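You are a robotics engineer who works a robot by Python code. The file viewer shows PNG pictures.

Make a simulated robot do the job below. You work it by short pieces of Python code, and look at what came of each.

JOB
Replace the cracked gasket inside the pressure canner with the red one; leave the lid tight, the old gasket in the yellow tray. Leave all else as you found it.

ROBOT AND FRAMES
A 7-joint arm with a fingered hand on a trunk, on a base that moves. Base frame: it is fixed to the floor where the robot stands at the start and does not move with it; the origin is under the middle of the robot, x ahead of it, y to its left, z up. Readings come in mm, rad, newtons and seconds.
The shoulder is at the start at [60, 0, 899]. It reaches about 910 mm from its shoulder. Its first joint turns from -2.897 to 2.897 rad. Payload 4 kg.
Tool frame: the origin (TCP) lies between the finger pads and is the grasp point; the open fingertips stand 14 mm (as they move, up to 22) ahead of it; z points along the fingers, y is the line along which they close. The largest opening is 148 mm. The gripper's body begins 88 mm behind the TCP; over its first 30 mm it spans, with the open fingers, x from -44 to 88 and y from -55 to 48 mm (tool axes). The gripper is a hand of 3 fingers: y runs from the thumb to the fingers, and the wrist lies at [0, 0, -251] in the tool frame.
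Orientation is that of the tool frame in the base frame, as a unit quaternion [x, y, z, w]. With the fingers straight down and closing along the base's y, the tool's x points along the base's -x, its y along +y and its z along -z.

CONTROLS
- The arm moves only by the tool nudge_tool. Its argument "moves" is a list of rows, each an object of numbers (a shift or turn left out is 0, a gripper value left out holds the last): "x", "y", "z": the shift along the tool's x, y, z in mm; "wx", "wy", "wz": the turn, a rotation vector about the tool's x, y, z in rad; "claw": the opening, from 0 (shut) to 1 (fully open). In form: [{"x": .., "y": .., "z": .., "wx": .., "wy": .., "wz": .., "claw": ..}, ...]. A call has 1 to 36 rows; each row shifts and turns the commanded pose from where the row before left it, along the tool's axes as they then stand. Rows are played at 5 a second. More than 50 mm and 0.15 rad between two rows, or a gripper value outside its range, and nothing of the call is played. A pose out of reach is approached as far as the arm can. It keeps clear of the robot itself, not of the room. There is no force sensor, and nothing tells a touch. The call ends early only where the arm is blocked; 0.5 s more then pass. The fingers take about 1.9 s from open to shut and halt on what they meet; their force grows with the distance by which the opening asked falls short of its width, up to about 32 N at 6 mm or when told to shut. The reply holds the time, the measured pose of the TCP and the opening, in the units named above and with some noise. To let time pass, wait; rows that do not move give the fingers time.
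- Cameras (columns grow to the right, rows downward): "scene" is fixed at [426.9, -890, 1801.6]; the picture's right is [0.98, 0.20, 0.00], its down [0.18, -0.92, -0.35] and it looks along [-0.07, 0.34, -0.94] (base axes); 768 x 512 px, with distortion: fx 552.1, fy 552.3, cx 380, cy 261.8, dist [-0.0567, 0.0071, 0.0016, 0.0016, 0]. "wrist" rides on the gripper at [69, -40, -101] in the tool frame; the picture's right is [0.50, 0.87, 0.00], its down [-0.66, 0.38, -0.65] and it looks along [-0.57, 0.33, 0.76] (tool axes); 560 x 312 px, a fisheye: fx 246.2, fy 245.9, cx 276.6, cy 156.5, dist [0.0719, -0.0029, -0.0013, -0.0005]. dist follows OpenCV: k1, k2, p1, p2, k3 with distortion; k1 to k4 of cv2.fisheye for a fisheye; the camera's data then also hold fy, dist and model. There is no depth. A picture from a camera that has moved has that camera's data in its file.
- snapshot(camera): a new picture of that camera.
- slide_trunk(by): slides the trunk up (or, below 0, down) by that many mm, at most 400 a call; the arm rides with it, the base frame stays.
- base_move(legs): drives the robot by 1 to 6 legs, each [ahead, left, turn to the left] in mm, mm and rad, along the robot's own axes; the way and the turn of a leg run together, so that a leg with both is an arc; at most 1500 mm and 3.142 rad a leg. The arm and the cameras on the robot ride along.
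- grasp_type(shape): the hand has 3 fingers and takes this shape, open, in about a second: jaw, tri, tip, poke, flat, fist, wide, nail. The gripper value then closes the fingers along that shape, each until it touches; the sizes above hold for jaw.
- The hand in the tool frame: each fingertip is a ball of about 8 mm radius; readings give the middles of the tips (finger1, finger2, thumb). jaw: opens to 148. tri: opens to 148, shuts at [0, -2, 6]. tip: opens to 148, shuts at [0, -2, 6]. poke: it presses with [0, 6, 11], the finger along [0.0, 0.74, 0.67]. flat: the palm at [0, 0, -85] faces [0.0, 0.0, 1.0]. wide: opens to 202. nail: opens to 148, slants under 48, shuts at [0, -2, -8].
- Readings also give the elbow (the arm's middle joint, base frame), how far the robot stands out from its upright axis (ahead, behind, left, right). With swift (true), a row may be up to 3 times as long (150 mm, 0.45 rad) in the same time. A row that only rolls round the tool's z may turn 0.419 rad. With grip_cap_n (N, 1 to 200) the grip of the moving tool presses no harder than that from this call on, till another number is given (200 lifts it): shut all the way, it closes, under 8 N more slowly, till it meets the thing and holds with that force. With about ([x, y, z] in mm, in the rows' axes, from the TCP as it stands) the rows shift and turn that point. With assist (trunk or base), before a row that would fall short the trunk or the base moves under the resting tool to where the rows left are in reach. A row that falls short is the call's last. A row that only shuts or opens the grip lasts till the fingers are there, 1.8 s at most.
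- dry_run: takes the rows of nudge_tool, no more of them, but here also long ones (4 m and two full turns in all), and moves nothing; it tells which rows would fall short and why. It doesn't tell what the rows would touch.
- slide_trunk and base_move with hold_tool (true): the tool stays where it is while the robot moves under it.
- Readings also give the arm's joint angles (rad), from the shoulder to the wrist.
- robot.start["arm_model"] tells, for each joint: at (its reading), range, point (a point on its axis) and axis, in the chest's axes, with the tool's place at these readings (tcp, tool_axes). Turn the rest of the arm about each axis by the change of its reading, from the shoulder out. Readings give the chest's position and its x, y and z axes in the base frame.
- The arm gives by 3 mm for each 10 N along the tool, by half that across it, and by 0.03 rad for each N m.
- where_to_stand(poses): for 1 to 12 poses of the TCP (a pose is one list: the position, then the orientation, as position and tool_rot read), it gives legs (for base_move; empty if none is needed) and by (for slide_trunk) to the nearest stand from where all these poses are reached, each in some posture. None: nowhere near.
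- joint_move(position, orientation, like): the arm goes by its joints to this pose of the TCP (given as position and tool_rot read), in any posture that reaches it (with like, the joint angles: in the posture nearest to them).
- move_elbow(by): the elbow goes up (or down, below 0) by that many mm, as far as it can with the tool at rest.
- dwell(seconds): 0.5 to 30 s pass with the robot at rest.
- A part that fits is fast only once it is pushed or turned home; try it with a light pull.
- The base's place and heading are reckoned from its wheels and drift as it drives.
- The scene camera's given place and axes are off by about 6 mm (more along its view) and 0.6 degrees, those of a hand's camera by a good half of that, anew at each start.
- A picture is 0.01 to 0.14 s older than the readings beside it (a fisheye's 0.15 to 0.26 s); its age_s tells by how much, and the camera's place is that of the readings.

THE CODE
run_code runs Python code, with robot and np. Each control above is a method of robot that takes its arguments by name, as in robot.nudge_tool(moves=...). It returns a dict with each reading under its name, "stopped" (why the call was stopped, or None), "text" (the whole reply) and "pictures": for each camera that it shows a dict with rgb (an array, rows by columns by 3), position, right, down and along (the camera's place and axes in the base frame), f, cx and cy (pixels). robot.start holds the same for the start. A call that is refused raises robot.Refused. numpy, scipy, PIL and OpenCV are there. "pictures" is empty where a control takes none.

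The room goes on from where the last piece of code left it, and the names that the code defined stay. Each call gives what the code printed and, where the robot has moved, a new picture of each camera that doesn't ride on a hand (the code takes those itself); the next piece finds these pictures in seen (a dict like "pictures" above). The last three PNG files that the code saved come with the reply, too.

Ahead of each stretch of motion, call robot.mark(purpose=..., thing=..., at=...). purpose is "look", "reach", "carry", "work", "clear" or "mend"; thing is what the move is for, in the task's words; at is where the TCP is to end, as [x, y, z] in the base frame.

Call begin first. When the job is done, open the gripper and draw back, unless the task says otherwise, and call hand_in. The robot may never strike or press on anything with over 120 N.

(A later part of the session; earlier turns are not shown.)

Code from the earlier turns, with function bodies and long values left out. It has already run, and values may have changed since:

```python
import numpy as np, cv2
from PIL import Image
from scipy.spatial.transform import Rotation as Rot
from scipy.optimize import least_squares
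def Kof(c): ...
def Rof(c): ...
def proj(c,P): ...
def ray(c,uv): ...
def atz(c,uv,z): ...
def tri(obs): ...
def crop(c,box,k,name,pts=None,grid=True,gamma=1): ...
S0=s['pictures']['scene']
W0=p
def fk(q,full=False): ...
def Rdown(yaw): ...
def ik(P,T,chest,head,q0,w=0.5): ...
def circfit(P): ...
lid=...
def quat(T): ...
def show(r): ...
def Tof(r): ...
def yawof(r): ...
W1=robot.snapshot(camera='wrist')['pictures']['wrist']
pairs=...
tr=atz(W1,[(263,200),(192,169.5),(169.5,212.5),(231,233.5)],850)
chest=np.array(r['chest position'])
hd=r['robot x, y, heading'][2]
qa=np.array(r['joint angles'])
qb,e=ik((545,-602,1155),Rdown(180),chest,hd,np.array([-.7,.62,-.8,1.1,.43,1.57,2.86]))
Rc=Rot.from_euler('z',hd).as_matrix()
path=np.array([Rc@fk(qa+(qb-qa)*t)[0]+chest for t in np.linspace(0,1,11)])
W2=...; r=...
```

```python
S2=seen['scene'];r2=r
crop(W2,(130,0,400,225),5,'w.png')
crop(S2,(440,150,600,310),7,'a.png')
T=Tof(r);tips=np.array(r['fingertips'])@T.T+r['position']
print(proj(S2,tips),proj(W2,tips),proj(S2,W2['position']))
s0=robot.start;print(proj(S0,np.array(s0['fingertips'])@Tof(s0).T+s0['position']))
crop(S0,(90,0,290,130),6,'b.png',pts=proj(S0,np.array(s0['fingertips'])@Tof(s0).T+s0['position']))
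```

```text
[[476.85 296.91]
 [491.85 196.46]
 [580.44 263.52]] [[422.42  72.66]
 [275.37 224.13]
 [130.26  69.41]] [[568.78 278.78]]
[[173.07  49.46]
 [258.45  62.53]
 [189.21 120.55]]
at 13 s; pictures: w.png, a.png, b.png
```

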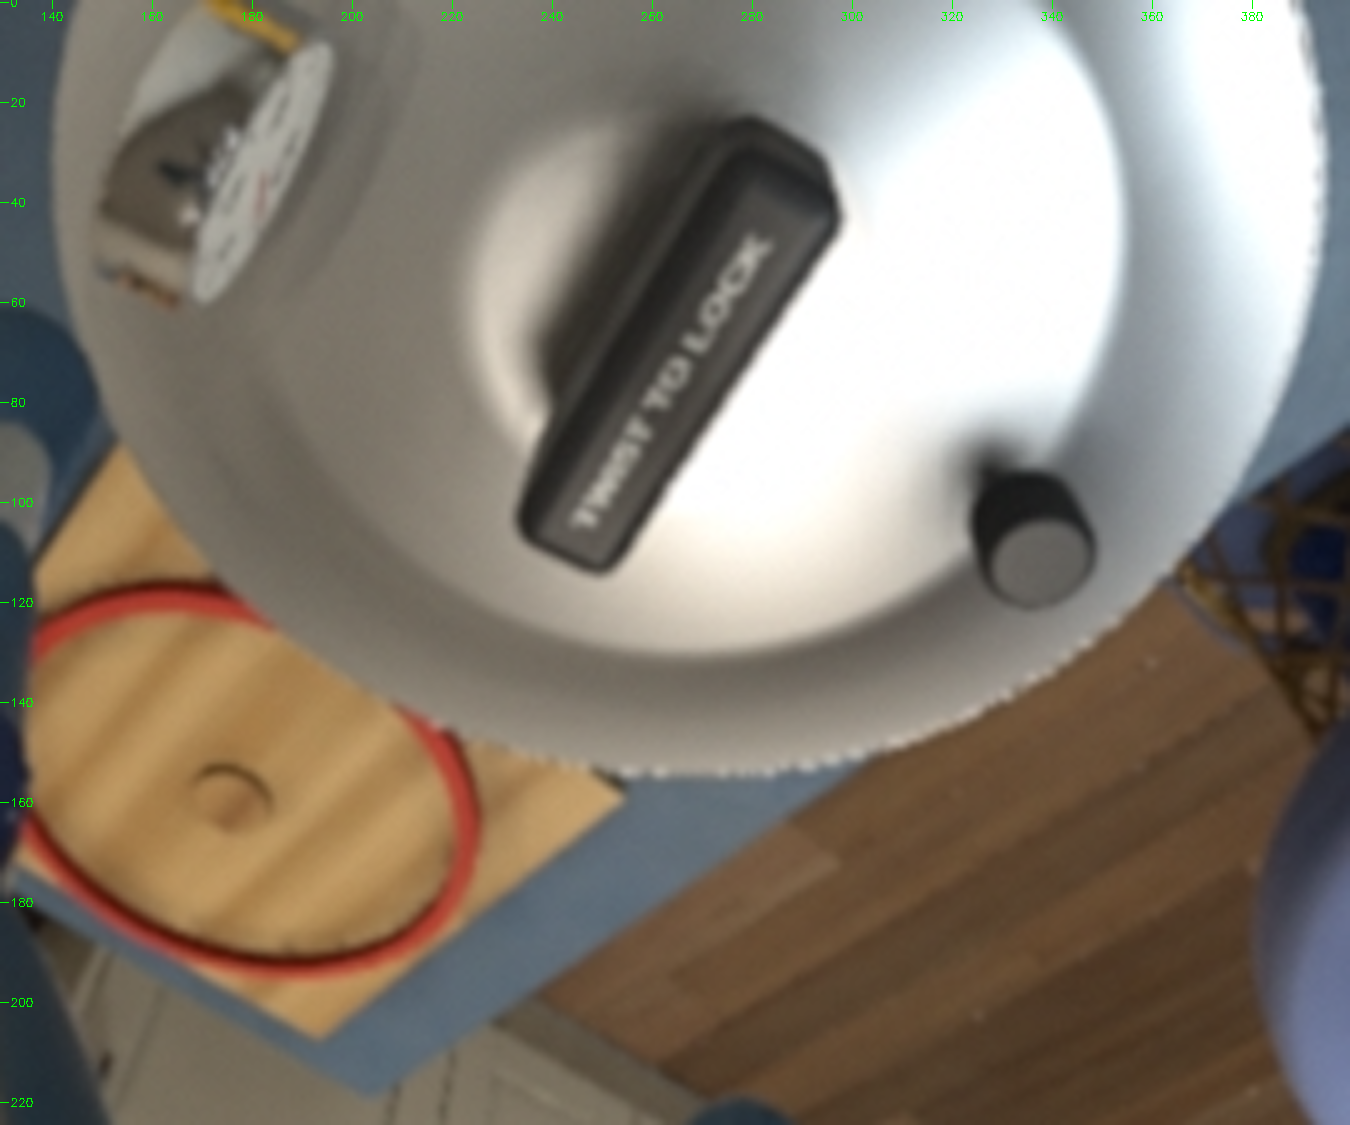

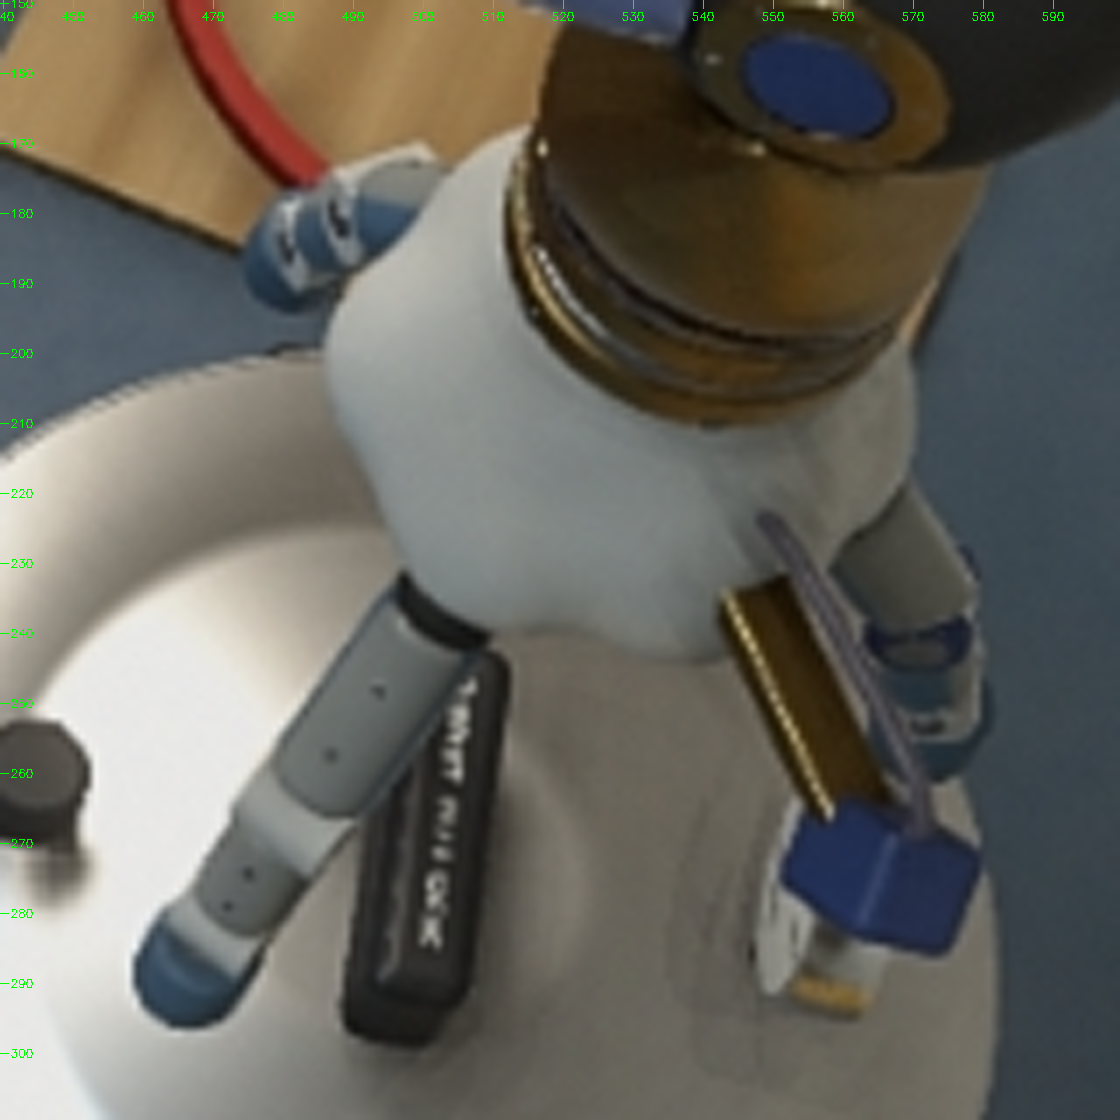

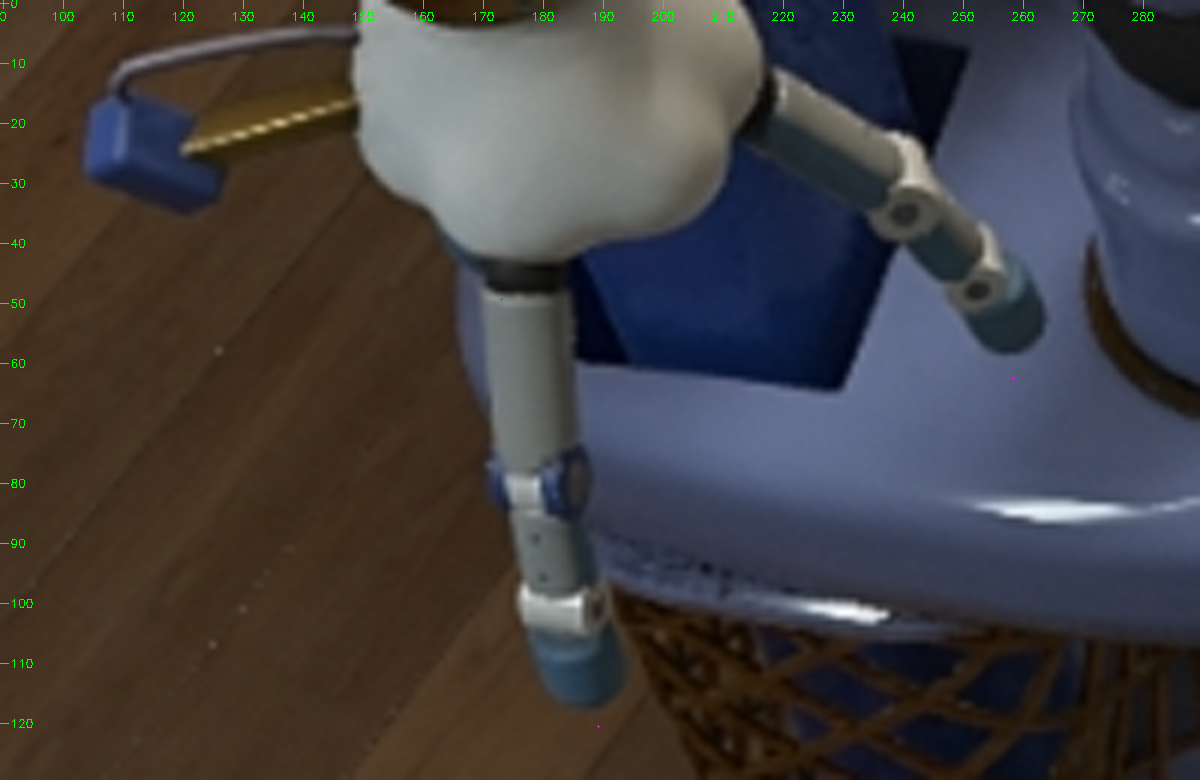

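```python
def adj(c,dp,dr):
    R=Rot.from_rotvec(dr).as_matrix();o=dict(c);o['position']=c['position']+dp
    for k in('right','down','along'):o[k]=R@c[k]
    return o
def wadj(c,x):
    Rm=Rof(c).T;return adj(c,Rm@x[:3],Rm@x[3:6])
def drift(c,x):
    R=Rot.from_euler('z',x[2]).as_matrix();o=adj(c,0,[0,0,x[2]]);o['position']=R@c['position']+[x[0],x[1],0];return o
CAM={'S':S0,'W0':W0,'W1':W1,'W2':W2}
OBS={'b1':{'S':(484.8,70.5),'W0':(296,230.5),'W2':(193.5,207.5)},
'b2':{'S':(602,118),'W0':(240,258.5),'W1':(387.5,244.5)},
'b3':{'S':(560.5,221),'W0':(173.3,227.3)},
'b4':{'S':(434.7,167.5),'W0':(221.8,187),'W1':(395,200.5),'W2':(254.5,159)},
'c1':{'S':(464.5,50),'W0':(321,224),'W2':(203.5,219)},
'c2':{'S':(735,161),'W0':(206,276.5),'W1':(355,266),'W2':(27,102)},
'knob':{'S':(521,140.3),'W0':(232,231.5),'W1':(391.5,226),'W2':(175.5,159.8)},
'tray':{'S':(443,448),'W0':(34,134.5),'W1':(263,200)},
'gauge':{'S':(552.5,276.3),'W0':(71.5,268),'W1':(322.3,274),'W2':(182,33.5)},
'weight':{'S':(444.6,258.7),'W1':(340.3,249),'W2':(338,112.2)},
'T':{'S':(505.5,248),'W2':(246.5,104)},'K':{'S':(501,283.8),'W2':(280,48.5)}}
TIPS=[('S',s0,True,2,(186,110)),('S',s0,True,1,(257.3,52)),('S',r2,False,0,(466.2,288.7)),('S',r2,False,1,(481.3,186.8)),('S',r2,False,2,(573.5,253.5)),('W2',r2,False,1,(277.8,232))]
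def cams(x):
    o={}
    for k,c in CAM.items():
        if k=='S': o[k]=drift(adj(c,x[0:3],x[3:6]),x[12:15])
        elif k=='W0': o[k]=drift(wadj(c,x[6:12]),x[12:15])
        else: o[k]=wadj(c,x[6:12])
    return o
def BA():
    names=list(OBS)
    sig=np.r_[[5,5,7],[.01]*3,[3]*3,[.006]*3,10,10,.01,5]
    def f(x):
        C=cams(x);P=dict(zip(names,x[16:].reshape(-1,3)));res=[x[:16]/sig]
        for n in names:
            for k,uv in OBS[n].items(): res.append((proj(C[k],P[n])[0]-uv)/.7)
        for k,rr,old,i,uv in TIPS:
            t=Tof(rr)@(np.array(rr['fingertips'][i])+[0,0,x[15]])+rr['position']
            if old: t=Rot.from_euler('z',x[14]).apply(t)+[x[12],x[13],0]
            res.append((proj(C[k],t)[0]-uv)/1.2)
        res.append(np.array([P['b1'][2]-P['b2'][2],P['b1'][2]-P['b3'][2],P['b1'][2]-P['b4'][2],P['c1'][2]-P['c2'][2],P['T'][2]-P['K'][2]])/.5)
        return np.concatenate(res)
    x0=np.r_[np.zeros(16),np.concatenate([tri([(CAM[k],uv) for k,uv in OBS[n].items()])[0] for n in names])]
    o=least_squares(f,x0,x_scale=np.r_[sig,np.ones(len(x0)-16)*5],loss='soft_l1');x=o.x
    sd=np.sqrt(np.diag(np.linalg.inv(o.jac.T@o.jac)))
    print('rms',np.sqrt(np.mean(o.fun**2)),'max',np.abs(o.fun).max());print(x[:16]/sig, x[12:16])
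    P=dict(zip(names,x[16:].reshape(-1,3)))
    for i,n in enumerate(names):print(n,P[n],sd[16+3*i:19+3*i])
    return x,P
X,PT=BA();C=cams(X)
l2=np.array([(58,100),(55,200),(100,400),(200,560),(330,668),(500,745),(700,775),(900,748),(1050,670),(1200,545),(1290,390),(1325,200),(1310,50)])/5+[130,0]-.5
for z in (1005,1010,1015,1020): print(z,circfit(atz(C['S'],lid,z)),circfit(atz(C['W2'],l2,z)))
```

```text
rms 0.7241145352913573 max 2.9503653543888833
[-0.32 -0.99  0.26 -1.15 -0.93 -0.41 -0.51 -1.58 -0.33  0.39  0.48  0.11  1.42  0.93 -0.93 -0.37] [14.2   9.28 -0.01 -1.86]
b1 [515.48 -62.19 823.97] [2.21 4.21 5.63]
b2 [ 774.56 -134.05  823.99] [3.3  4.29 5.66]
b3 [ 703.29 -392.13  823.98] [2.56 2.6  5.65]
b4 [ 443.39 -322.23  823.9 ] [1.65 2.4  5.62]
c1 [465.93  -4.72 812.62] [2.58 5.29 6.5 ]
c2 [1063.92 -175.99  812.62] [5.73 5.36 6.51]
knob [ 609.17 -227.72  829.19] [2.17 3.5  5.92]
tray [ 539.05 -850.12  824.46] [2.33 2.47 5.64]
gauge [ 631.13 -602.97 1066.01] [1.55 1.58 4.62]
weight [ 477.22 -599.05 1048.36] [1.48 1.42 4.59]
T [ 560.08 -573.14 1068.72] [1.15 2.16 5.07]
K [ 559.72 -628.1  1068.7 ] [1.16 1.47 5.06]
1005 (array([ 561.02, -601.5 ]), np.float64(133.43204624812236), np.float64(1.4515617100206943)) (array([ 559.53, -601.34]), np.float64(134.55524490223746), np.float64(0.8544820377646429))
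1010 (array([ 560.21, -603.3 ]), np.float64(132.59642623382857), np.float64(1.442471284961781)) (array([ 560.1 , -602.76]), np.float64(131.8454799518779), np.float64(0.8372738978788231))
1015 (array([ 559.4, -605.1]), np.float64(131.76080621953665), np.float64(1.4333808599028537)) (array([ 560.67, -604.17]), np.float64(129.13571500151892), np.float64(0.8200657579930305))
1020 (array([ 558.59, -606.91]), np.float64(130.92518620524308), np.float64(1.4242904348439656)) (array([ 561.24, -605.58]), np.float64(126.42595005115798), np.float64(0.8028576181072299))
at 13 s; pictures: none, as the robot has not moved
```

```python
print(atz(C['W2'],[(233,104),(251,114.5),(298,43),(279,29)],1066))
CMD=[np.array([545,-602,1155.]),Rdown(180),1.0]
from scipy.spatial.transform import Slerp
def rows_for(poses):
    P,T,c=CMD;rows=[]
    for P2,T2,c2 in poses:
        d=T.T@(np.array(P2,float)-P);w=Rot.from_matrix(T.T@T2).as_rotvec()
        row=dict(x=d[0],y=d[1],z=d[2],wx=w[0],wy=w[1],wz=w[2]);row={k:float(v) for k,v in row.items() if abs(v)>1e-7}
        if c2 is not None: row['claw']=float(c2);c=c2
        if not row: row={'x':0.0}
        rows.append(row);P=np.array(P2,float);T=T2
    return rows,[P,T,c]
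def play(poses,**kw):
    global r
    rows,end=rows_for(poses)
    r=robot.nudge_tool(moves=rows,**kw);CMD[:]=end;show(r)
    print('  err',np.array(r['position'])-CMD[0],'rot err deg',np.degrees(Rot.from_matrix(Tof(r)@CMD[1].T).as_rotvec()))
    if r['stopped']: print(r['text'])
    return r
def line(P2,T2=None,c2=None,n=5,start=None,ease=True):
    P,T,c=start or CMD;T2=T if T2 is None else T2;out=[]
    w=Rot.from_matrix(T2@T.T).as_rotvec()
    for i in range(1,n+1):
        t=i/n; s_=(0.5*t+0.5*(3*t*t-2*t**3)) if ease else t
        out.append((P+(np.array(P2,float)-P)*s_,Rot.from_rotvec(w*s_).as_matrix()@T,None if c2 is None else c+(c2-c)*t))
    return out
def snap(name='w.png',k=2):
    c=robot.snapshot(camera='wrist')['pictures']['wrist'];crop(c,(0,0,560,312),k,name);return c
robot.mark(purpose='reach',thing='pressure canner lid handle',at=[557,-601,1056])
play(line((557,-601,1105),None,0.46,n=7));print(r['fingertips'])
W3=snap();r3=r
crop(W3,(130,0,420,225),4,'a.png')
```

```text
[[ 569.84 -565.74 1066.  ]
 [ 551.48 -563.96 1066.  ]
 [ 549.92 -637.96 1066.  ]
 [ 567.55 -639.88 1066.  ]]
{'time_s': 14.6, 'position': [557.1, -600.9, 1104.9], 'width': 74.9, 'joint angles': [-0.693, 0.67, -0.824, 1.154, 0.473, 1.499, 2.822], 'stopped': None} yaw -179.68 tilt [ 0.24 -0.08]
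  err [ 0.1  0.1 -0.1] rot err deg [-0.08 -0.24  0.32]
[[37.3, 21.4, 6.4], [-37.3, 22.3, 6.0], [-0.6, -46.8, 5.6]]
at 15 s; pictures: scene, w.png, a.png
```

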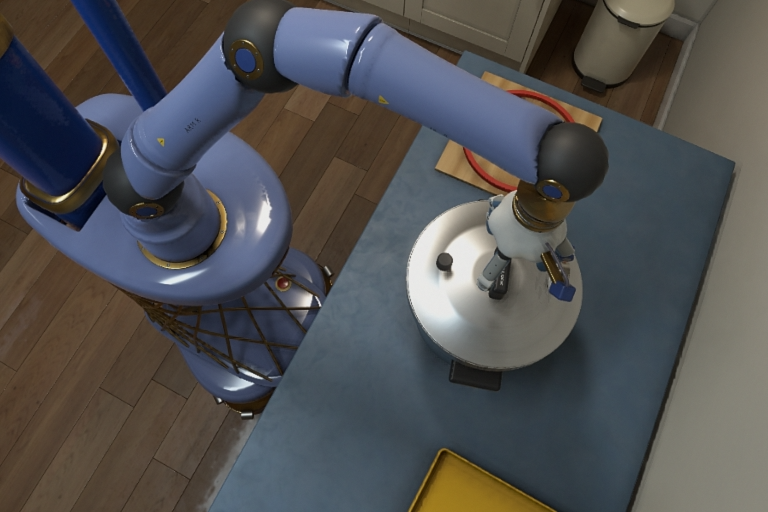

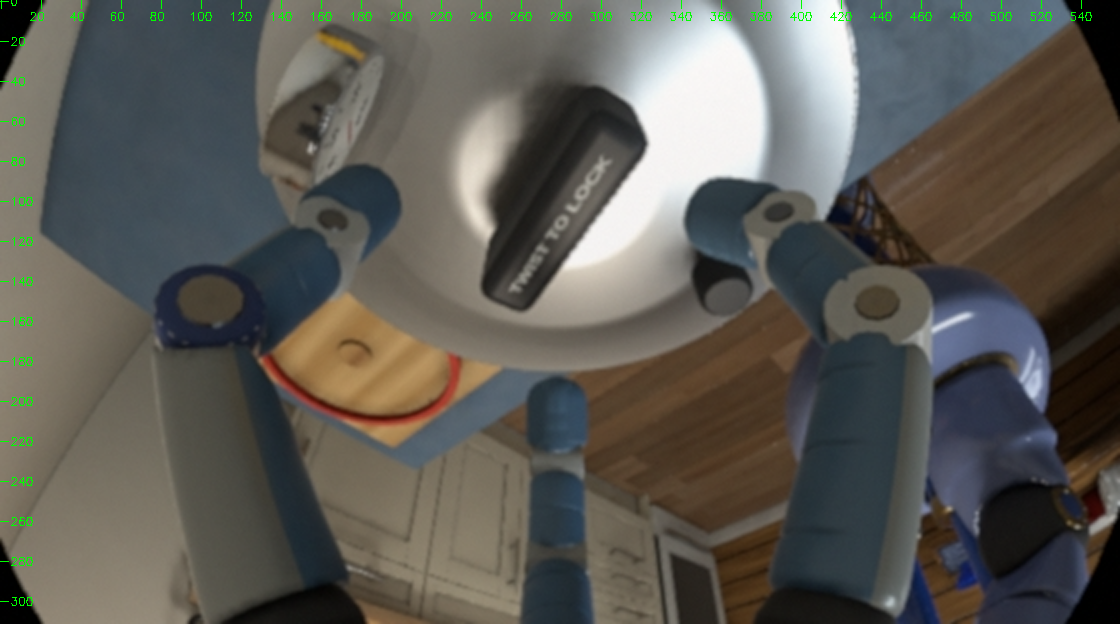

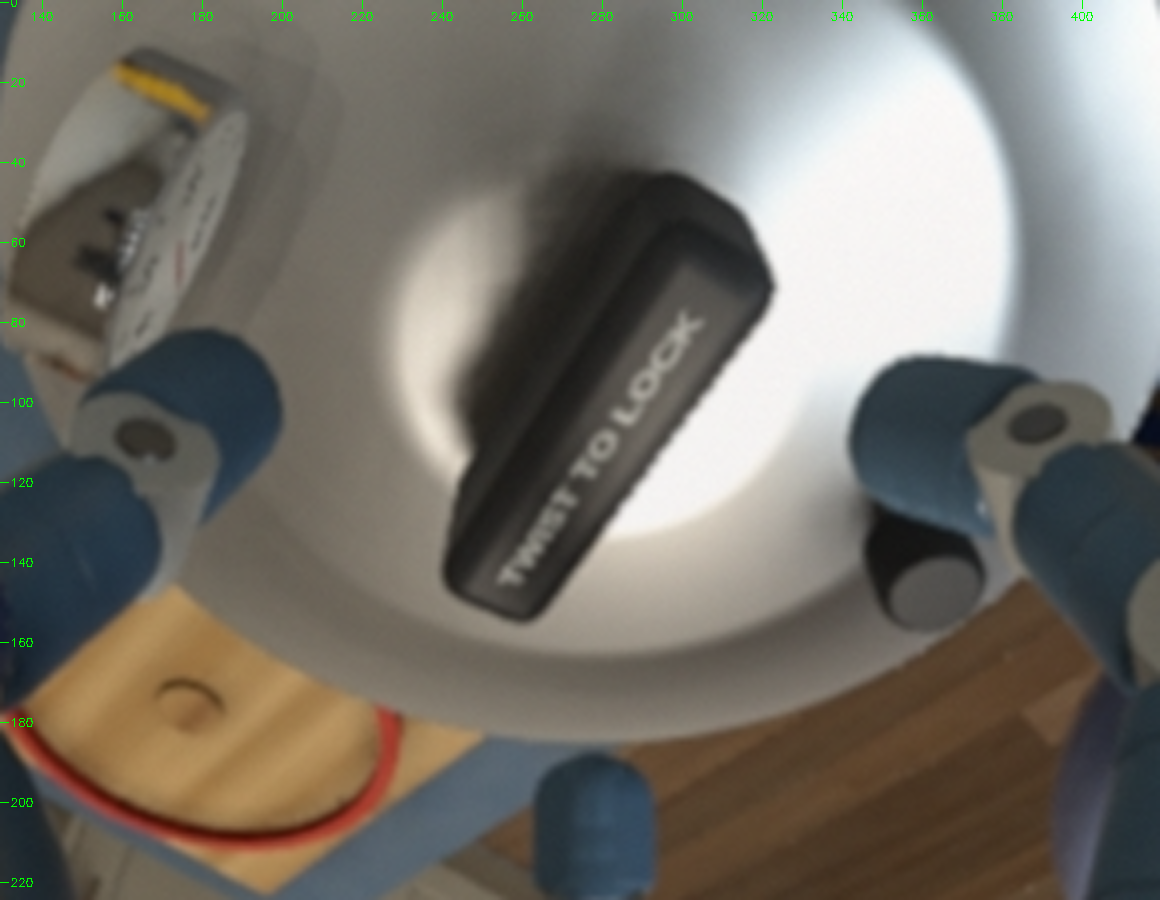

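```python
rs=robot.snapshot(camera='wrist');W3=rs['pictures']['wrist'];print(rs['text'])
CAM['W3']=W3
OBS['T']['W3']=(257.3,143.8);OBS['K']['W3']=(301.3,80.5);OBS['weight']['W3']=(363,147.5);OBS['knob']['W3']=(176.5,176);OBS['c1']['W3']=(207.5,233.5);OBS['c2']['W3']=(20.5,115);OBS['b1']['W3']=(196.5,222.5)
X,PT=BA();C=cams(X)
def totool(c,rr):
    T=Tof(rr);o=dict(c);o['position']=T.T@(c['position']-rr['position'])
    for k in('right','down','along'):o[k]=T.T@c[k]
    return o
WT=totool(C['W3'],rs)
for uv in [(105,149),(165.5,109),(108,150),(120.5,90.5)]:
    d=ray(WT,uv)[0];print(WT['position']+d*(8-WT['position'][0])/d[0])
crop(W3,(60,0,460,240),3,'a.png',pts=proj(WT,rs['fingertips']))
```

```text
taken
rms 1.2091668388179622 max 4.501629731495639
[-0.29 -0.55  0.29 -1.46 -0.8  -0.48 -0.7  -1.35 -0.35  0.96  0.64  0.39  1.11  0.59 -0.39 -0.32] [11.06  5.86 -0.   -1.59]
b1 [512.32 -63.92 821.61] [2.63 4.13 5.51]
b2 [ 771.7  -134.6   821.64] [3.33 4.01 5.53]
b3 [ 701.79 -392.56  821.62] [2.48 2.5  5.52]
b4 [ 441.97 -323.32  821.56] [1.83 2.62 5.5 ]
c1 [461.84  -6.88 810.06] [2.86 5.19 6.36]
c2 [1061.1  -175.22  810.05] [5.21 4.78 6.38]
knob [ 606.44 -229.12  826.8 ] [2.29 3.31 5.6 ]
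tray [ 539.66 -851.44  822.66] [2.27 2.19 5.41]
gauge [ 631.79 -602.4  1063.93] [1.39 1.49 4.36]
weight [ 476.73 -600.25 1047.58] [1.57 1.7  4.26]
T [ 559.22 -574.75 1068.6 ] [1.24 1.96 4.22]
K [ 558.9  -629.53 1068.62] [1.25 1.47 4.23]
Traceback (most recent call last):
  File "code13", line 10, in <module>
    WT=totool(C['W3'],rs)
  File "code13", line 7, in totool
    T=Tof(rr);o=dict(c);o['position']=T.T@(c['position']-rr['position'])
  File "code6", line 4, in Tof
    def Tof(r): return Rot.from_quat(r['tool_rot']).as_matrix()
                                     ~^^^^^^^^^^^^
KeyError: 'tool_rot'
at 15 s; pictures: none, as the robot has not moved
```

```python
print(rs.keys());print({k:v for k,v in W3.items() if k!='rgb'})
WT=totool(C['W3'],r3)
for uv in [(105,149),(165.5,109),(108,150),(120.5,90.5)]:
    d=ray(WT,uv)[0];print(WT['position']+d*(8-WT['position'][0])/d[0])
crop(W3,(60,0,420,240),4,'a.png',pts=np.r_[proj(WT,r3['fingertips']),proj(C['W3'],[PT[k] for k in ('T','K','weight','knob','b1','c1')])])
```

```text
dict_keys(['stopped', 'text', 'taken', 'pictures'])
{'position': array([ 596.2, -669.5, 1206.4]), 'right': array([-0.86, -0.51, -0.  ]), 'down': array([-0.38,  0.65,  0.65]), 'along': array([-0.33,  0.56, -0.76]), 'f': 246.2, 'cx': 276.6, 'cy': 156.5, 'fy': 245.9, 'dist': array([ 0.07, -0.  , -0.  , -0.  ]), 'model': 'fisheye', 'age_s': 0.259}
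[  8.   -68.29 -46.33]
[  8.   -58.63 -14.18]
[  8.   -67.26 -46.22]
[  8.   -79.27 -14.87]
at 15 s; pictures: a.png
```

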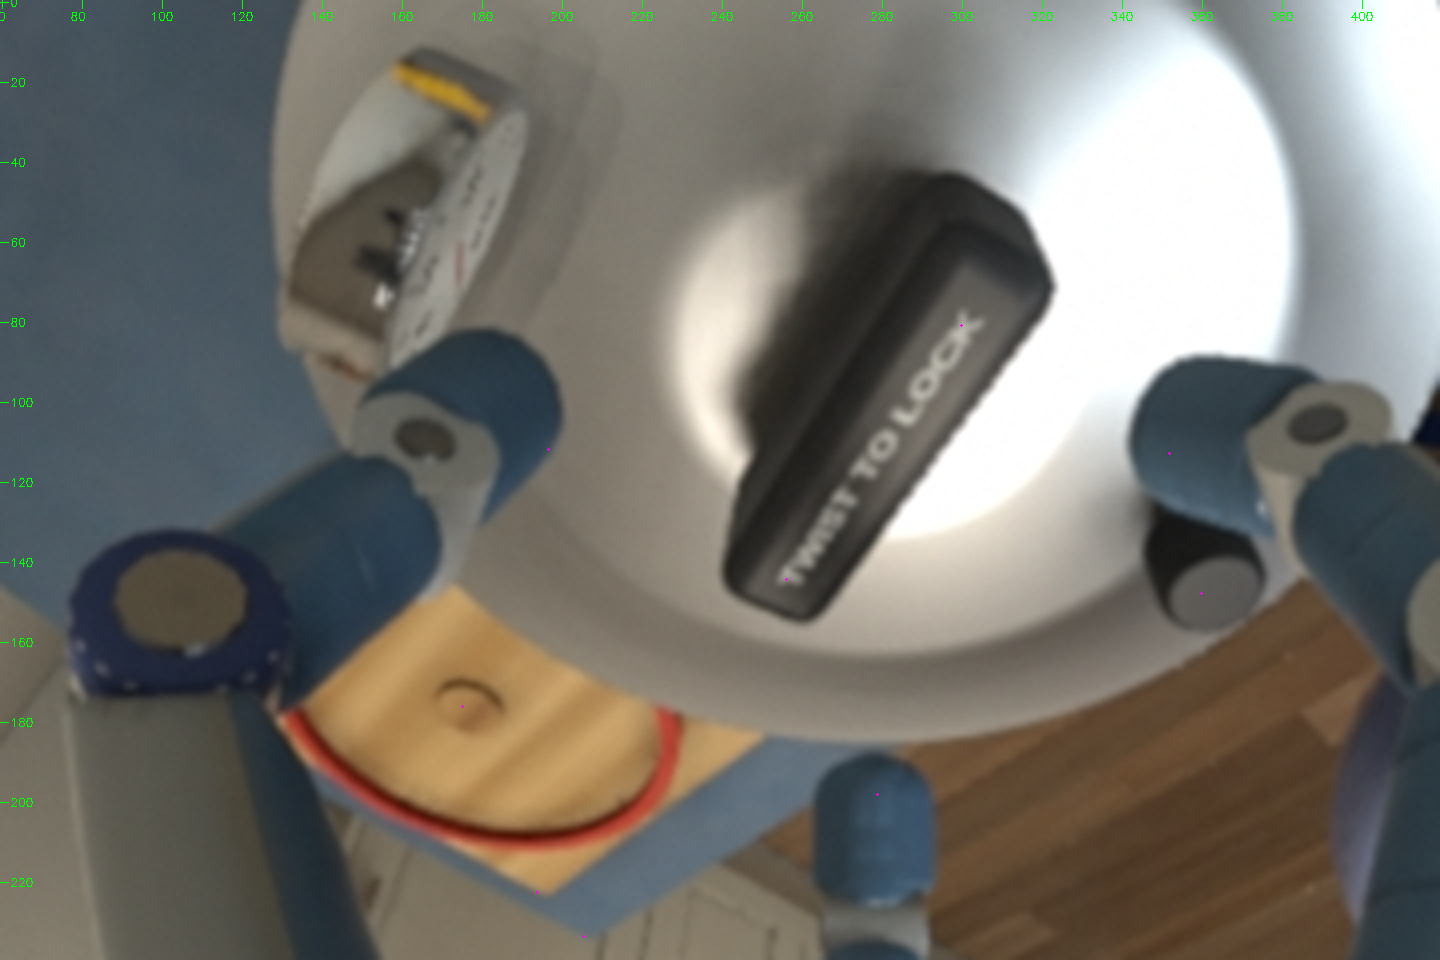

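```python
import time
for z in (1030,1035,1040): print(z,atz(C['W3'],[(296,42.5),(314,52)],z))
play(line((556.3,-602.3,1057),Rdown(179),0.44,n=5))
time.sleep(.4)
W4=snap();r4=r
```

```text
1030 [[ 565.69 -640.94 1030.  ]
 [ 551.03 -641.84 1030.  ]]
1035 [[ 566.67 -641.82 1035.  ]
 [ 552.43 -642.69 1035.  ]]
1040 [[ 567.65 -642.7  1040.  ]
 [ 553.83 -643.55 1040.  ]]
{'time_s': 16.0, 'position': [556.1, -601.7, 1055.6], 'width': 66.5, 'joint angles': [-0.714, 0.691, -0.81, 1.281, 0.49, 1.367, 2.81], 'stopped': None} yaw 179.19 tilt [ 0.16 -0.16]
  err [-0.2  0.6 -1.4] rot err deg [-0.16 -0.16  0.19]
at 16 s; pictures: scene, w.png
```

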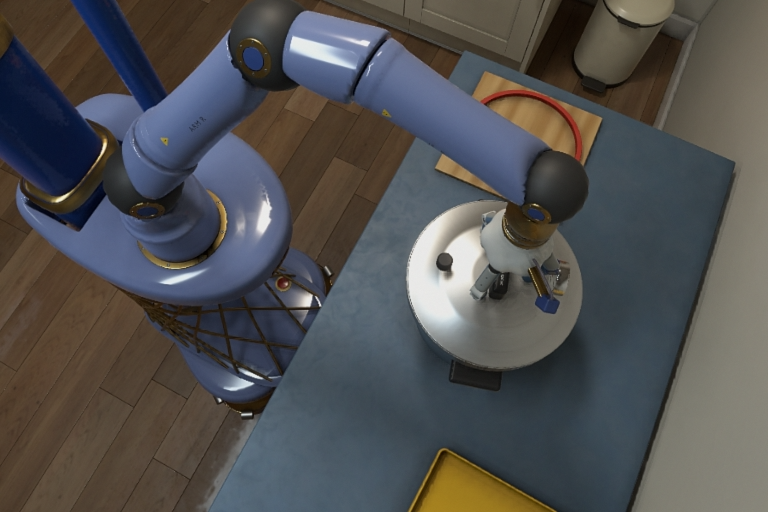

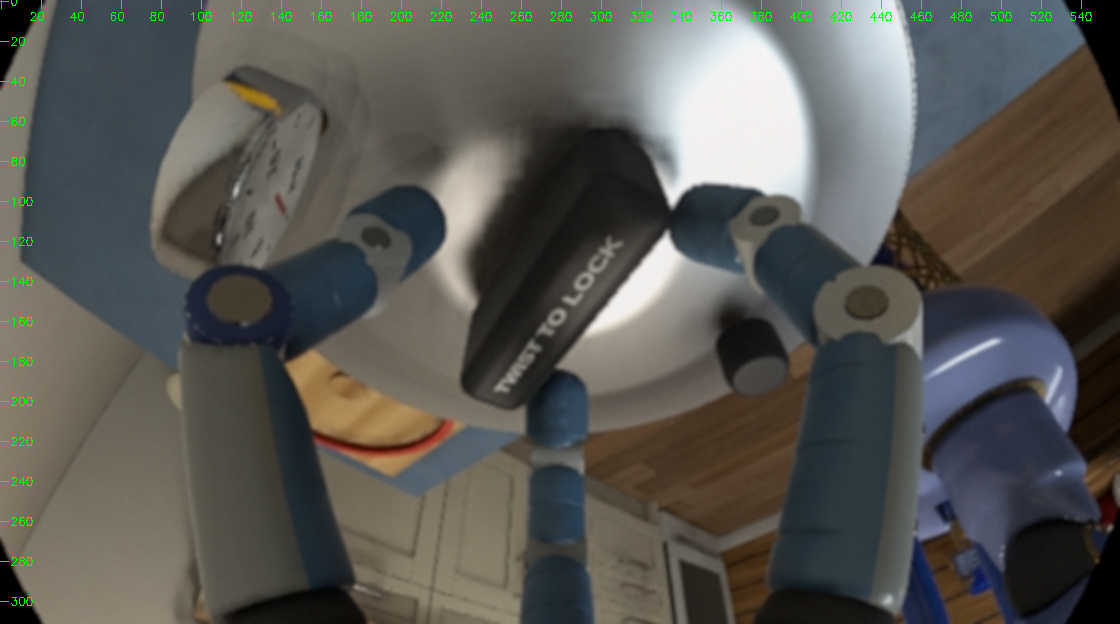

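```python
crop(W4,(200,40,420,230),6,'a.png')
def edgepts(c,cen,R,z,angs,half=5,sign=0):
    g=cv2.GaussianBlur(c['rgb'].astype(np.float32),(0,0),.7);out=[]
    from scipy.ndimage import map_coordinates
    for a in np.radians(angs):
        rr=np.linspace(R-half,R+half,81);P=np.c_[cen[0]+rr*np.cos(a),cen[1]+rr*np.sin(a),np.full(81,z)];uv=proj(c,P)
        if uv.min()<1 or uv[:,0].max()>g.shape[1]-2 or uv[:,1].max()>g.shape[0]-2: continue
        I=np.array([map_coordinates(g[...,k],[uv[:,1],uv[:,0]],order=3,prefilter=True) for k in range(3)]).T
        gr=np.gradient(I,axis=0);m=np.linalg.norm(gr,axis=1) if sign==0 else sign*gr.sum(1);i=m.argmax()
        if 2<i<78: out.append(uv[i])
    return np.array(out)
W4a=wadj(W4,X[6:12])
e4=edgepts(W4a,(560,-602.5),132,1010,np.arange(0,360,4),half=8)
crop(W4,(60,0,480,240),3,'b.png',pts=e4)
```

```text
at 16 s; pictures: a.png, b.png
```

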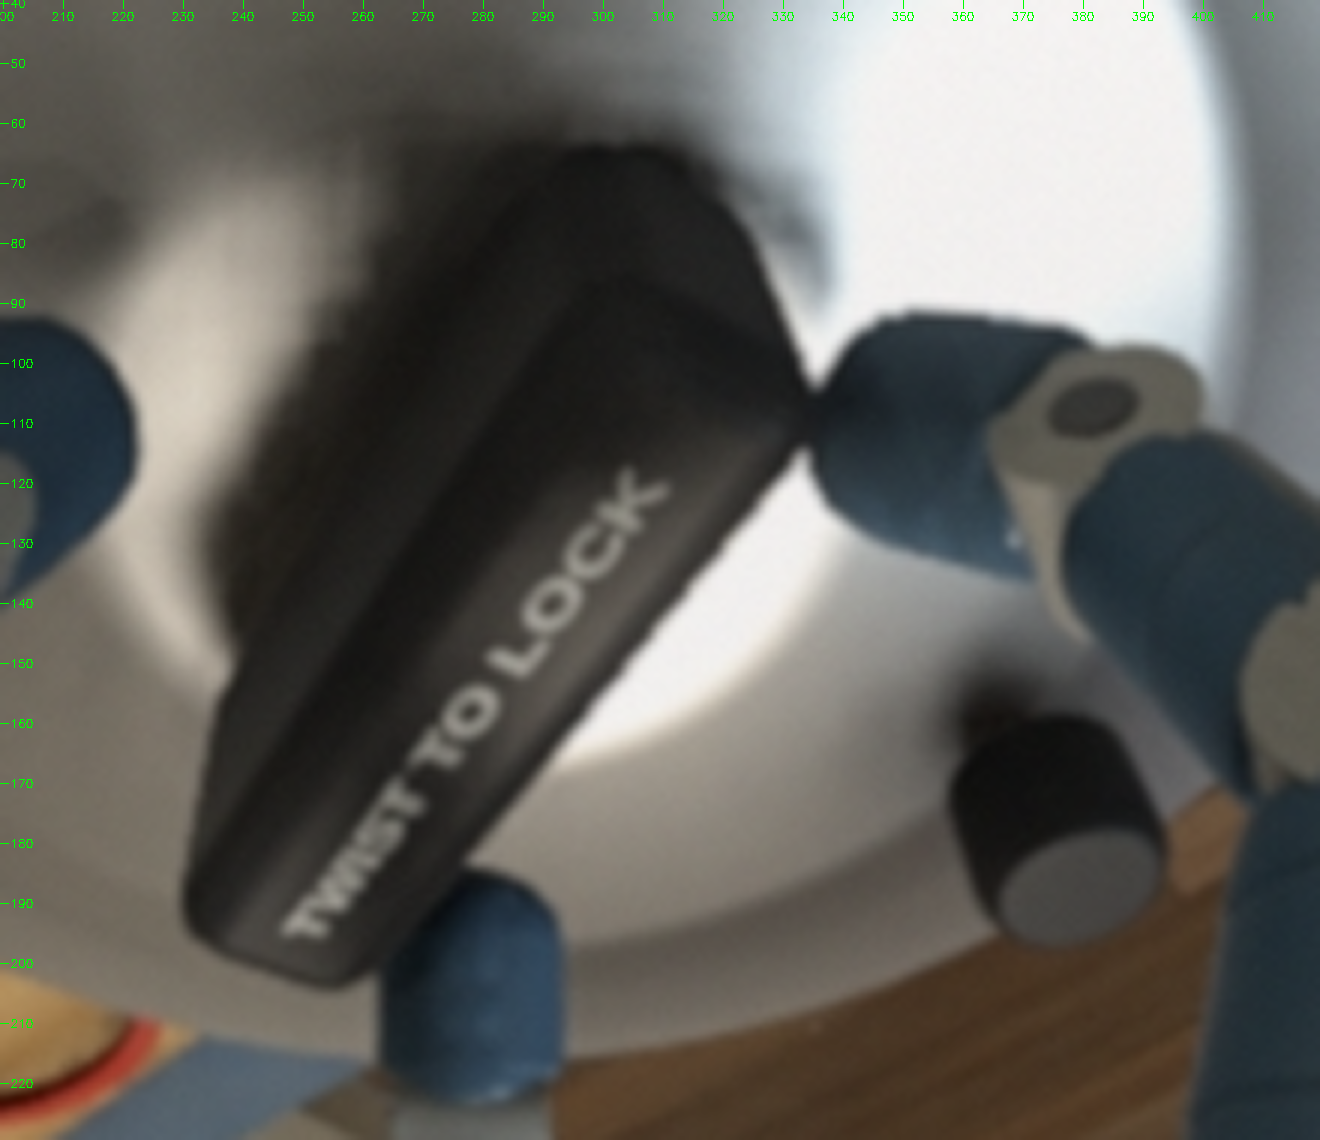

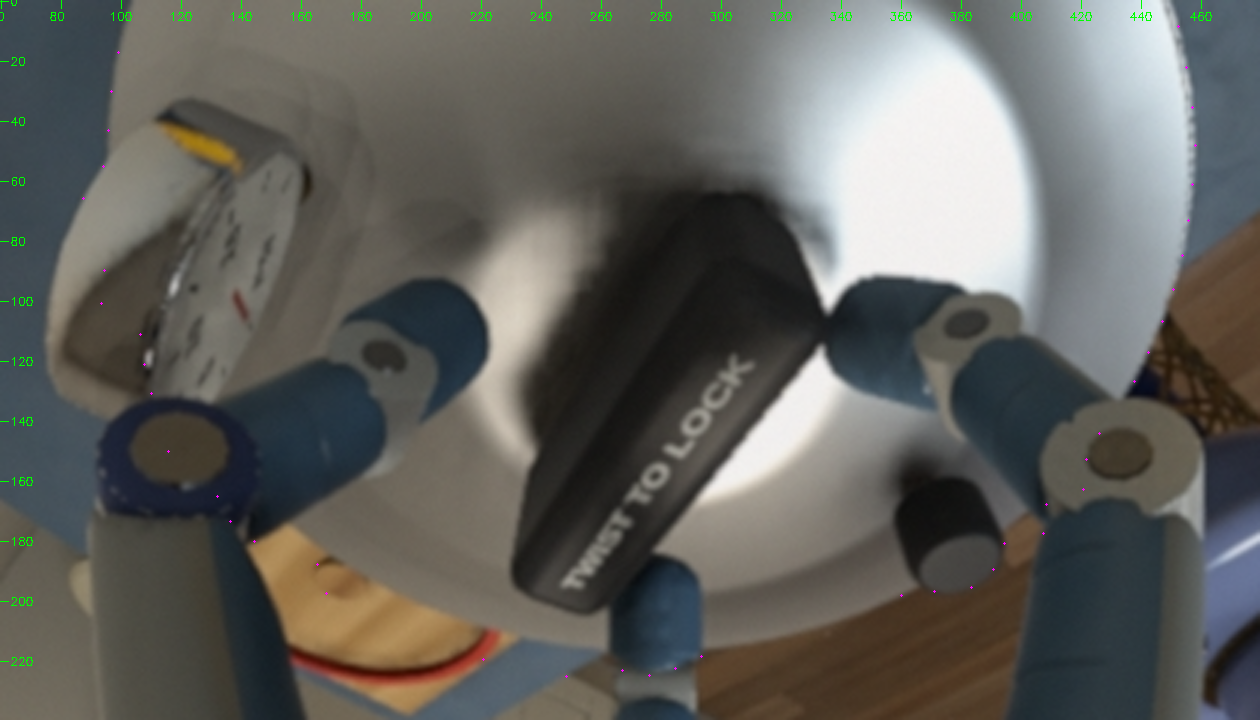

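```python
CAM['W4']=W4
OBS['T']['W4']=(250.5,194.5);OBS['K']['W4']=(306.5,120);OBS['weight']['W4']=(379.5,187.5);OBS['c1']['W4']=(207.5,247.5);OBS['c2']['W4']=(10,129.5);OBS['b1']['W4']=(196.5,238)
def cams(x):
    o={};ks=[k for k in CAM if k!='S']
    for k,c in CAM.items():
        if k=='S': o[k]=drift(adj(c,x[0:3],x[3:6]),x[12:15]);continue
        j=16+6*ks.index(k);c=adj(wadj(c,x[6:12]),x[j:j+3],x[j+3:j+6])
        o[k]=drift(c,x[12:15]) if k=='W0' else c
    return o
def BA(extra=None):
    names=list(OBS);n0=16+6*(len(CAM)-1)
    sig=np.r_[[5,5,7],[.01]*3,[3]*3,[.006]*3,10,10,.01,5,([.7]*3+[.003]*3)*(len(CAM)-1)]
    def f(x):
        C=cams(x);P=dict(zip(names,x[n0:].reshape(-1,3)));res=[x[:n0]/sig]
        for k in CAM:
            ns=[n for n in names if k in OBS[n]]
            if ns: res.append(((proj(C[k],[P[n] for n in ns])-[OBS[n][k] for n in ns])/.6).ravel())
        for k,rr,old,i,uv in TIPS:
            t=Tof(rr)@(np.array(rr['fingertips'][i])+[0,0,x[15]])+rr['position']
            if old: t=Rot.from_euler('z',x[14]).apply(t)+[x[12],x[13],0]
            cc=C[k] if k=='S' else wadj(CAM[k],x[6:12])
            res.append((proj(cc,t)[0]-uv)/1.5)
        res.append(np.array([P['b1'][2]-P['b2'][2],P['b1'][2]-P['b3'][2],P['b1'][2]-P['b4'][2],P['c1'][2]-P['c2'][2],P['T'][2]-P['K'][2]])/.5)
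        if extra: res.append(extra(P,C))
        return np.concatenate(res)
    x0=np.r_[np.zeros(n0),np.concatenate([tri([(CAM[k],uv) for k,uv in OBS[n].items()])[0] for n in names])]
    o=least_squares(f,x0,x_scale=np.r_[sig,np.ones(len(x0)-n0)*5],loss='soft_l1');x=o.x
    sd=np.sqrt(np.diag(np.linalg.inv(o.jac.T@o.jac)))
    print('rms',np.sqrt(np.mean(o.fun**2)),'max',np.abs(o.fun).max());print(x[:16]/sig[:16], x[12:16]);print((x[16:n0]/sig[16:]).reshape(-1,6))
    P=dict(zip(names,x[n0:].reshape(-1,3)))
    for i,n in enumerate(names):print(n,P[n],sd[n0+3*i:n0+3+3*i])
    return x,P
X,PT=BA();C=cams(X)
l4=np.array([(99,17),(96,43),(165,187),(200,205),(232,213),(262,216),(310,214.5),(350,204),(438,126.5),(447,106.5),(453.5,84.5),(457.5,48),(455,22)])
for z in (1005,1010,1015): print(z,circfit(atz(C['S'],lid,z)),circfit(atz(C['W2'],l2,z)),circfit(atz(C['W4'],l4,z)))
WT=totool(wadj(W4,X[6:12]),r4);print(proj(WT,r4['fingertips']),r4['fingertips'])
```

```text
rms 0.7009310191106102 max 4.267127417180279
[-0.02 -0.27  0.41 -1.62 -0.76 -0.25 -0.7  -1.38 -0.3   0.93  0.44 -0.18  0.77  0.28 -0.06 -0.26] [ 7.67  2.84 -0.   -1.29]
[[-0.17 -0.03 -0.07 -0.32  0.36  0.1 ]
 [ 0.06  0.1   0.06  0.19 -0.05 -0.05]
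 [-0.14 -1.53 -0.5  -0.85  0.76  4.27]
 [ 0.87 -0.05 -0.32  0.34 -0.43 -0.27]
 [-0.39  2.15  1.18  0.37 -0.1  -0.52]]
b1 [507.23 -66.48 822.15] [2.55 3.7  4.77]
b2 [ 767.62 -135.65  822.16] [3.31 3.76 4.8 ]
b3 [ 699.27 -393.29  822.15] [2.53 2.46 4.79]
b4 [ 438.87 -326.11  822.07] [1.91 2.38 4.76]
c1 [457.69  -9.05 810.15] [2.7  4.29 5.2 ]
c2 [1056.94 -173.83  810.15] [5.08 4.5  5.22]
knob [ 604.09 -229.75  826.86] [2.3  3.08 4.91]
tray [ 539.69 -852.63  824.44] [2.35 2.24 5.17]
gauge [ 630.54 -603.2  1064.44] [1.53 1.67 4.08]
weight [ 475.56 -601.23 1046.23] [1.67 1.4  3.74]
T [ 558.76 -573.03 1065.11] [1.27 1.79 3.75]
K [ 558.69 -629.09 1065.08] [1.29 1.37 3.77]
1005 (array([ 559.37, -603.5 ]), np.float64(133.20880003519613), np.float64(1.4724027324765516)) (array([ 558.97, -603.77]), np.float64(134.31199628937267), np.float64(0.8778147874357787)) (array([ 559.57, -601.77]), np.float64(133.74074884414148), np.float64(1.800703932475858))
1010 (array([ 558.58, -605.29]), np.float64(132.3756715895882), np.float64(1.4631938769092538)) (array([ 559.56, -605.14]), np.float64(131.60661132086955), np.float64(0.8601333665897678)) (array([ 560.83, -604.11]), np.float64(129.31223157688316), np.float64(1.741077763734351))
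1015 (array([ 557.8 , -607.07]), np.float64(131.5425431439816), np.float64(1.4539850213419445)) (array([ 560.14, -606.51]), np.float64(128.9012263523627), np.float64(0.8424519457437587)) (array([ 562.1 , -606.44]), np.float64(124.88371430962147), np.float64(1.6814515949928703))
[[349.38 113.37]
 [278.54 197.31]
 [208.98 116.27]] [[36.9, 19.9, 6.5], [-36.0, 21.3, 5.8], [0.3, -40.7, 5.4]]
at 16 s; pictures: none, as the robot has not moved
```

```python
play([(CMD[0],CMD[1],0.0)]);time.sleep(.4)
print(r['fingertips']);W5=snap();r5=r
```

```text
{'time_s': 18.1, 'position': [554.4, -600.1, 1056.4], 'width': 29.6, 'joint angles': [-0.716, 0.689, -0.81, 1.283, 0.489, 1.367, 2.808], 'stopped': None} yaw 179.35 tilt [ 0.08 -0.08]
  err [-1.9  2.2 -0.6] rot err deg [-0.08 -0.08  0.35]
[[26.9, 14.8, 6.1], [-19.1, 13.4, 8.4], [-0.6, -22.0, 5.4]]
at 18 s; pictures: scene, w.png
```

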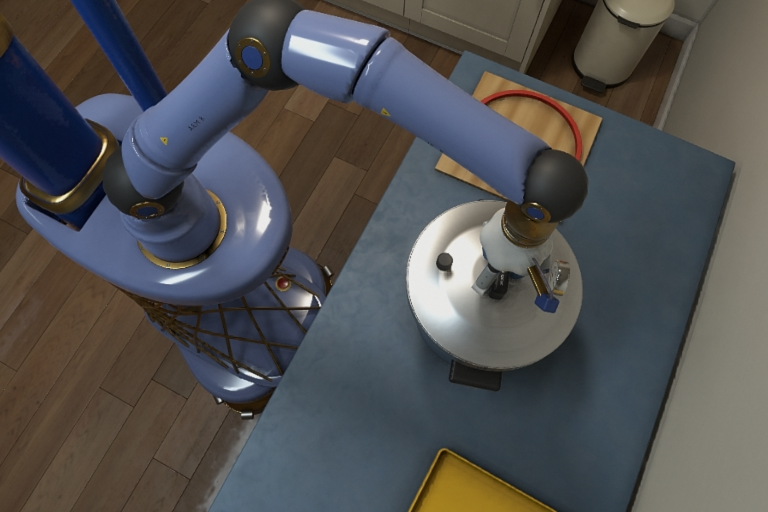

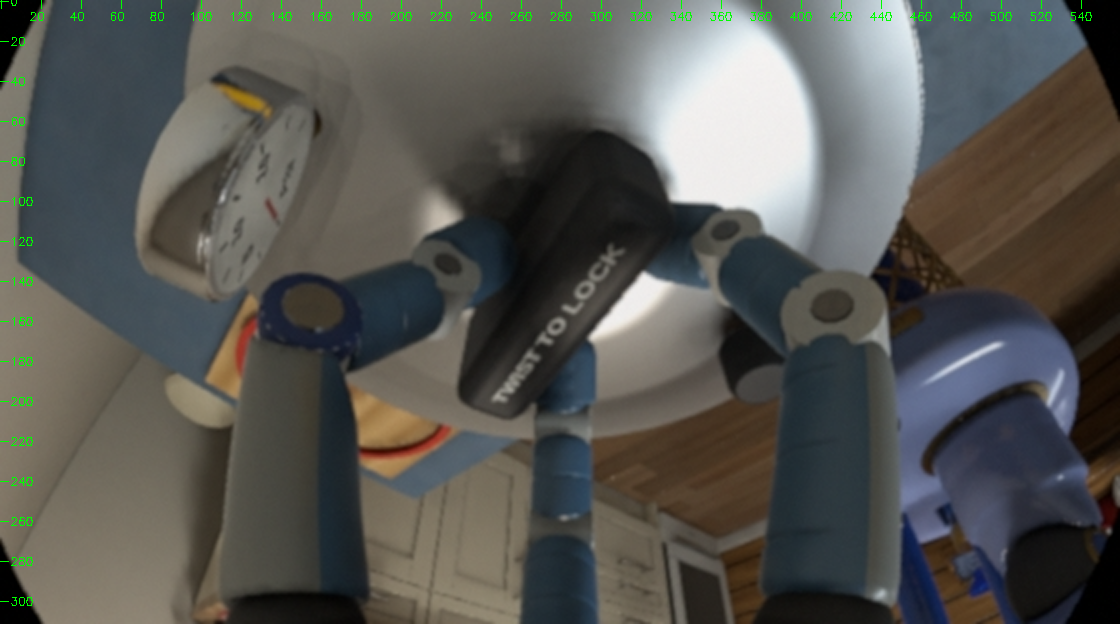

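```python
AX=np.array([558.6,-602.3,0]);G0=np.array([554.8,-600.6,1056.4]);Y0=179.2
def lidpose(a,dz=0,ax=None):
    ax=AX if ax is None else ax
    R=Rot.from_euler('z',a,degrees=True).as_matrix()
    return (ax+R@(G0-AX)+[0,0,dz],Rdown(Y0+a),None)
robot.mark(purpose='work',thing='pressure canner lid: twist open',at=lidpose(45)[0].tolist())
play([lidpose(a,dz=a/45*1.0) for a in (1.5,4,7,11,15,20,25,30,35,40,43,45)]);time.sleep(.4)
print(r['fingertips']);W6=snap();r6=r
```

```text
{'time_s': 20.9, 'position': [552.0, -604.1, 1057.5], 'width': 23.2, 'joint angles': [-0.623, 0.635, -0.641, 1.292, 0.374, 1.337, 2.093], 'stopped': None} yaw -135.90 tilt [-0.32  0.13]
  err [-2.71 -0.32  0.1 ] rot err deg [ 0.13  0.32 -0.1 ]
[[10.3, 10.3, 1.2], [-1.2, 10.0, 2.7], [0.9, -20.5, 6.0]]
at 21 s; pictures: scene, w.png
```

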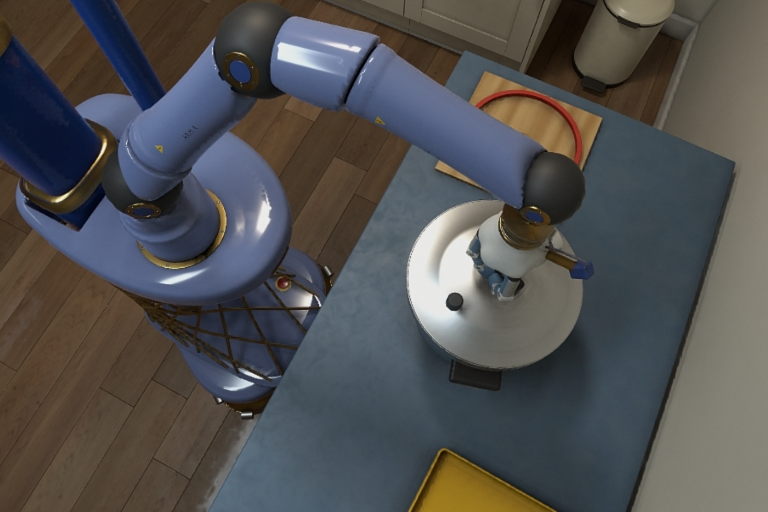

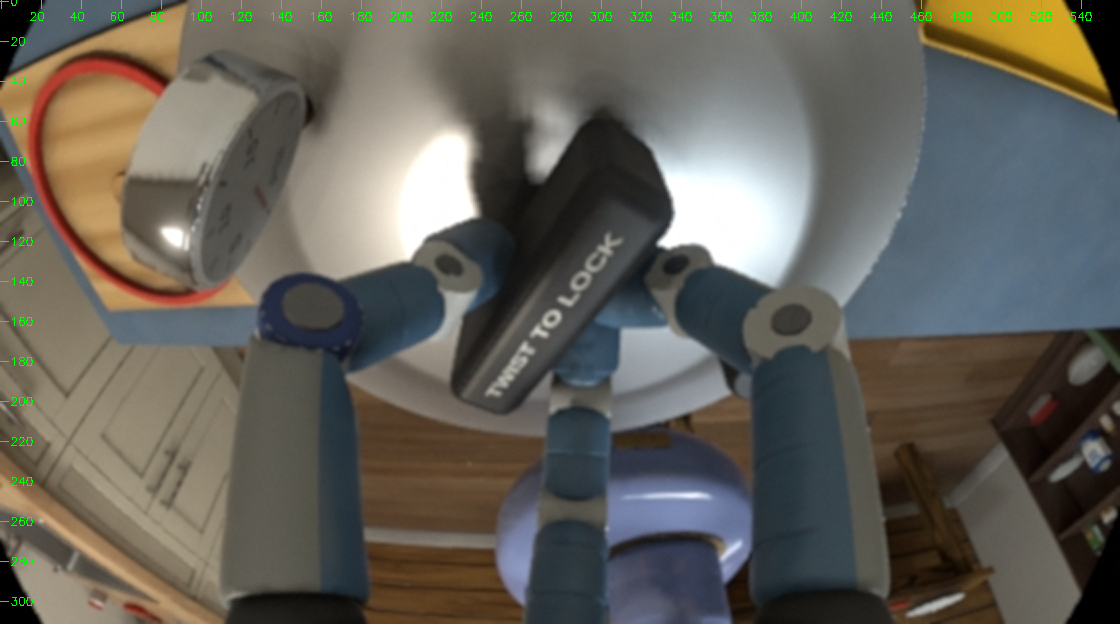

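```python
S6=seen['scene']
robot.mark(purpose='work',thing='pressure canner lid: light pull',at=lidpose(45,7)[0].tolist())
play([lidpose(45,dz) for dz in (3,5,7)]);time.sleep(.4)
print(r['fingertips']);W7=snap();r7=r
S7=robot.snapshot(camera='scene')['pictures']['scene']
def lidedge(Sx,angs=np.r_[150:340:4]):
    c=dict(C['S']);c['rgb']=Sx['rgb'];e=edgepts(c,(559,-604),133,1006,angs,half=6,sign=-1);P=atz(c,e,1006);return circfit(P),e
for Sx in (S0,S6,S7): print(lidedge(Sx)[0])
a=np.hstack([cv2.resize(x['rgb'][300:400,400:590],None,fx=4,fy=4,interpolation=cv2.INTER_CUBIC) for x in (S0,S7)]);Image.fromarray(a).save('a.png')
```

```text
{'time_s': 21.7, 'position': [552.1, -603.9, 1058.0], 'width': 23.0, 'joint angles': [-0.625, 0.635, -0.641, 1.288, 0.372, 1.344, 2.094], 'stopped': None} yaw -135.90 tilt [-0.42  0.18]
  err [-2.61 -0.12 -5.4 ] rot err deg [ 0.18  0.42 -0.1 ]
[[10.3, 10.3, 1.2], [-2.1, 10.6, 3.0], [0.9, -20.5, 6.0]]
(array([ 558.47, -603.57]), np.float64(134.25740164120094), np.float64(0.7888027772217506))
(array([ 559.25, -601.91]), np.float64(134.81085078374738), np.float64(1.0399806544807397))
(array([ 559.4 , -601.99]), np.float64(134.6384734007017), np.float64(1.0835043332932373))
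at 22 s; pictures: scene, w.png, a.png
```

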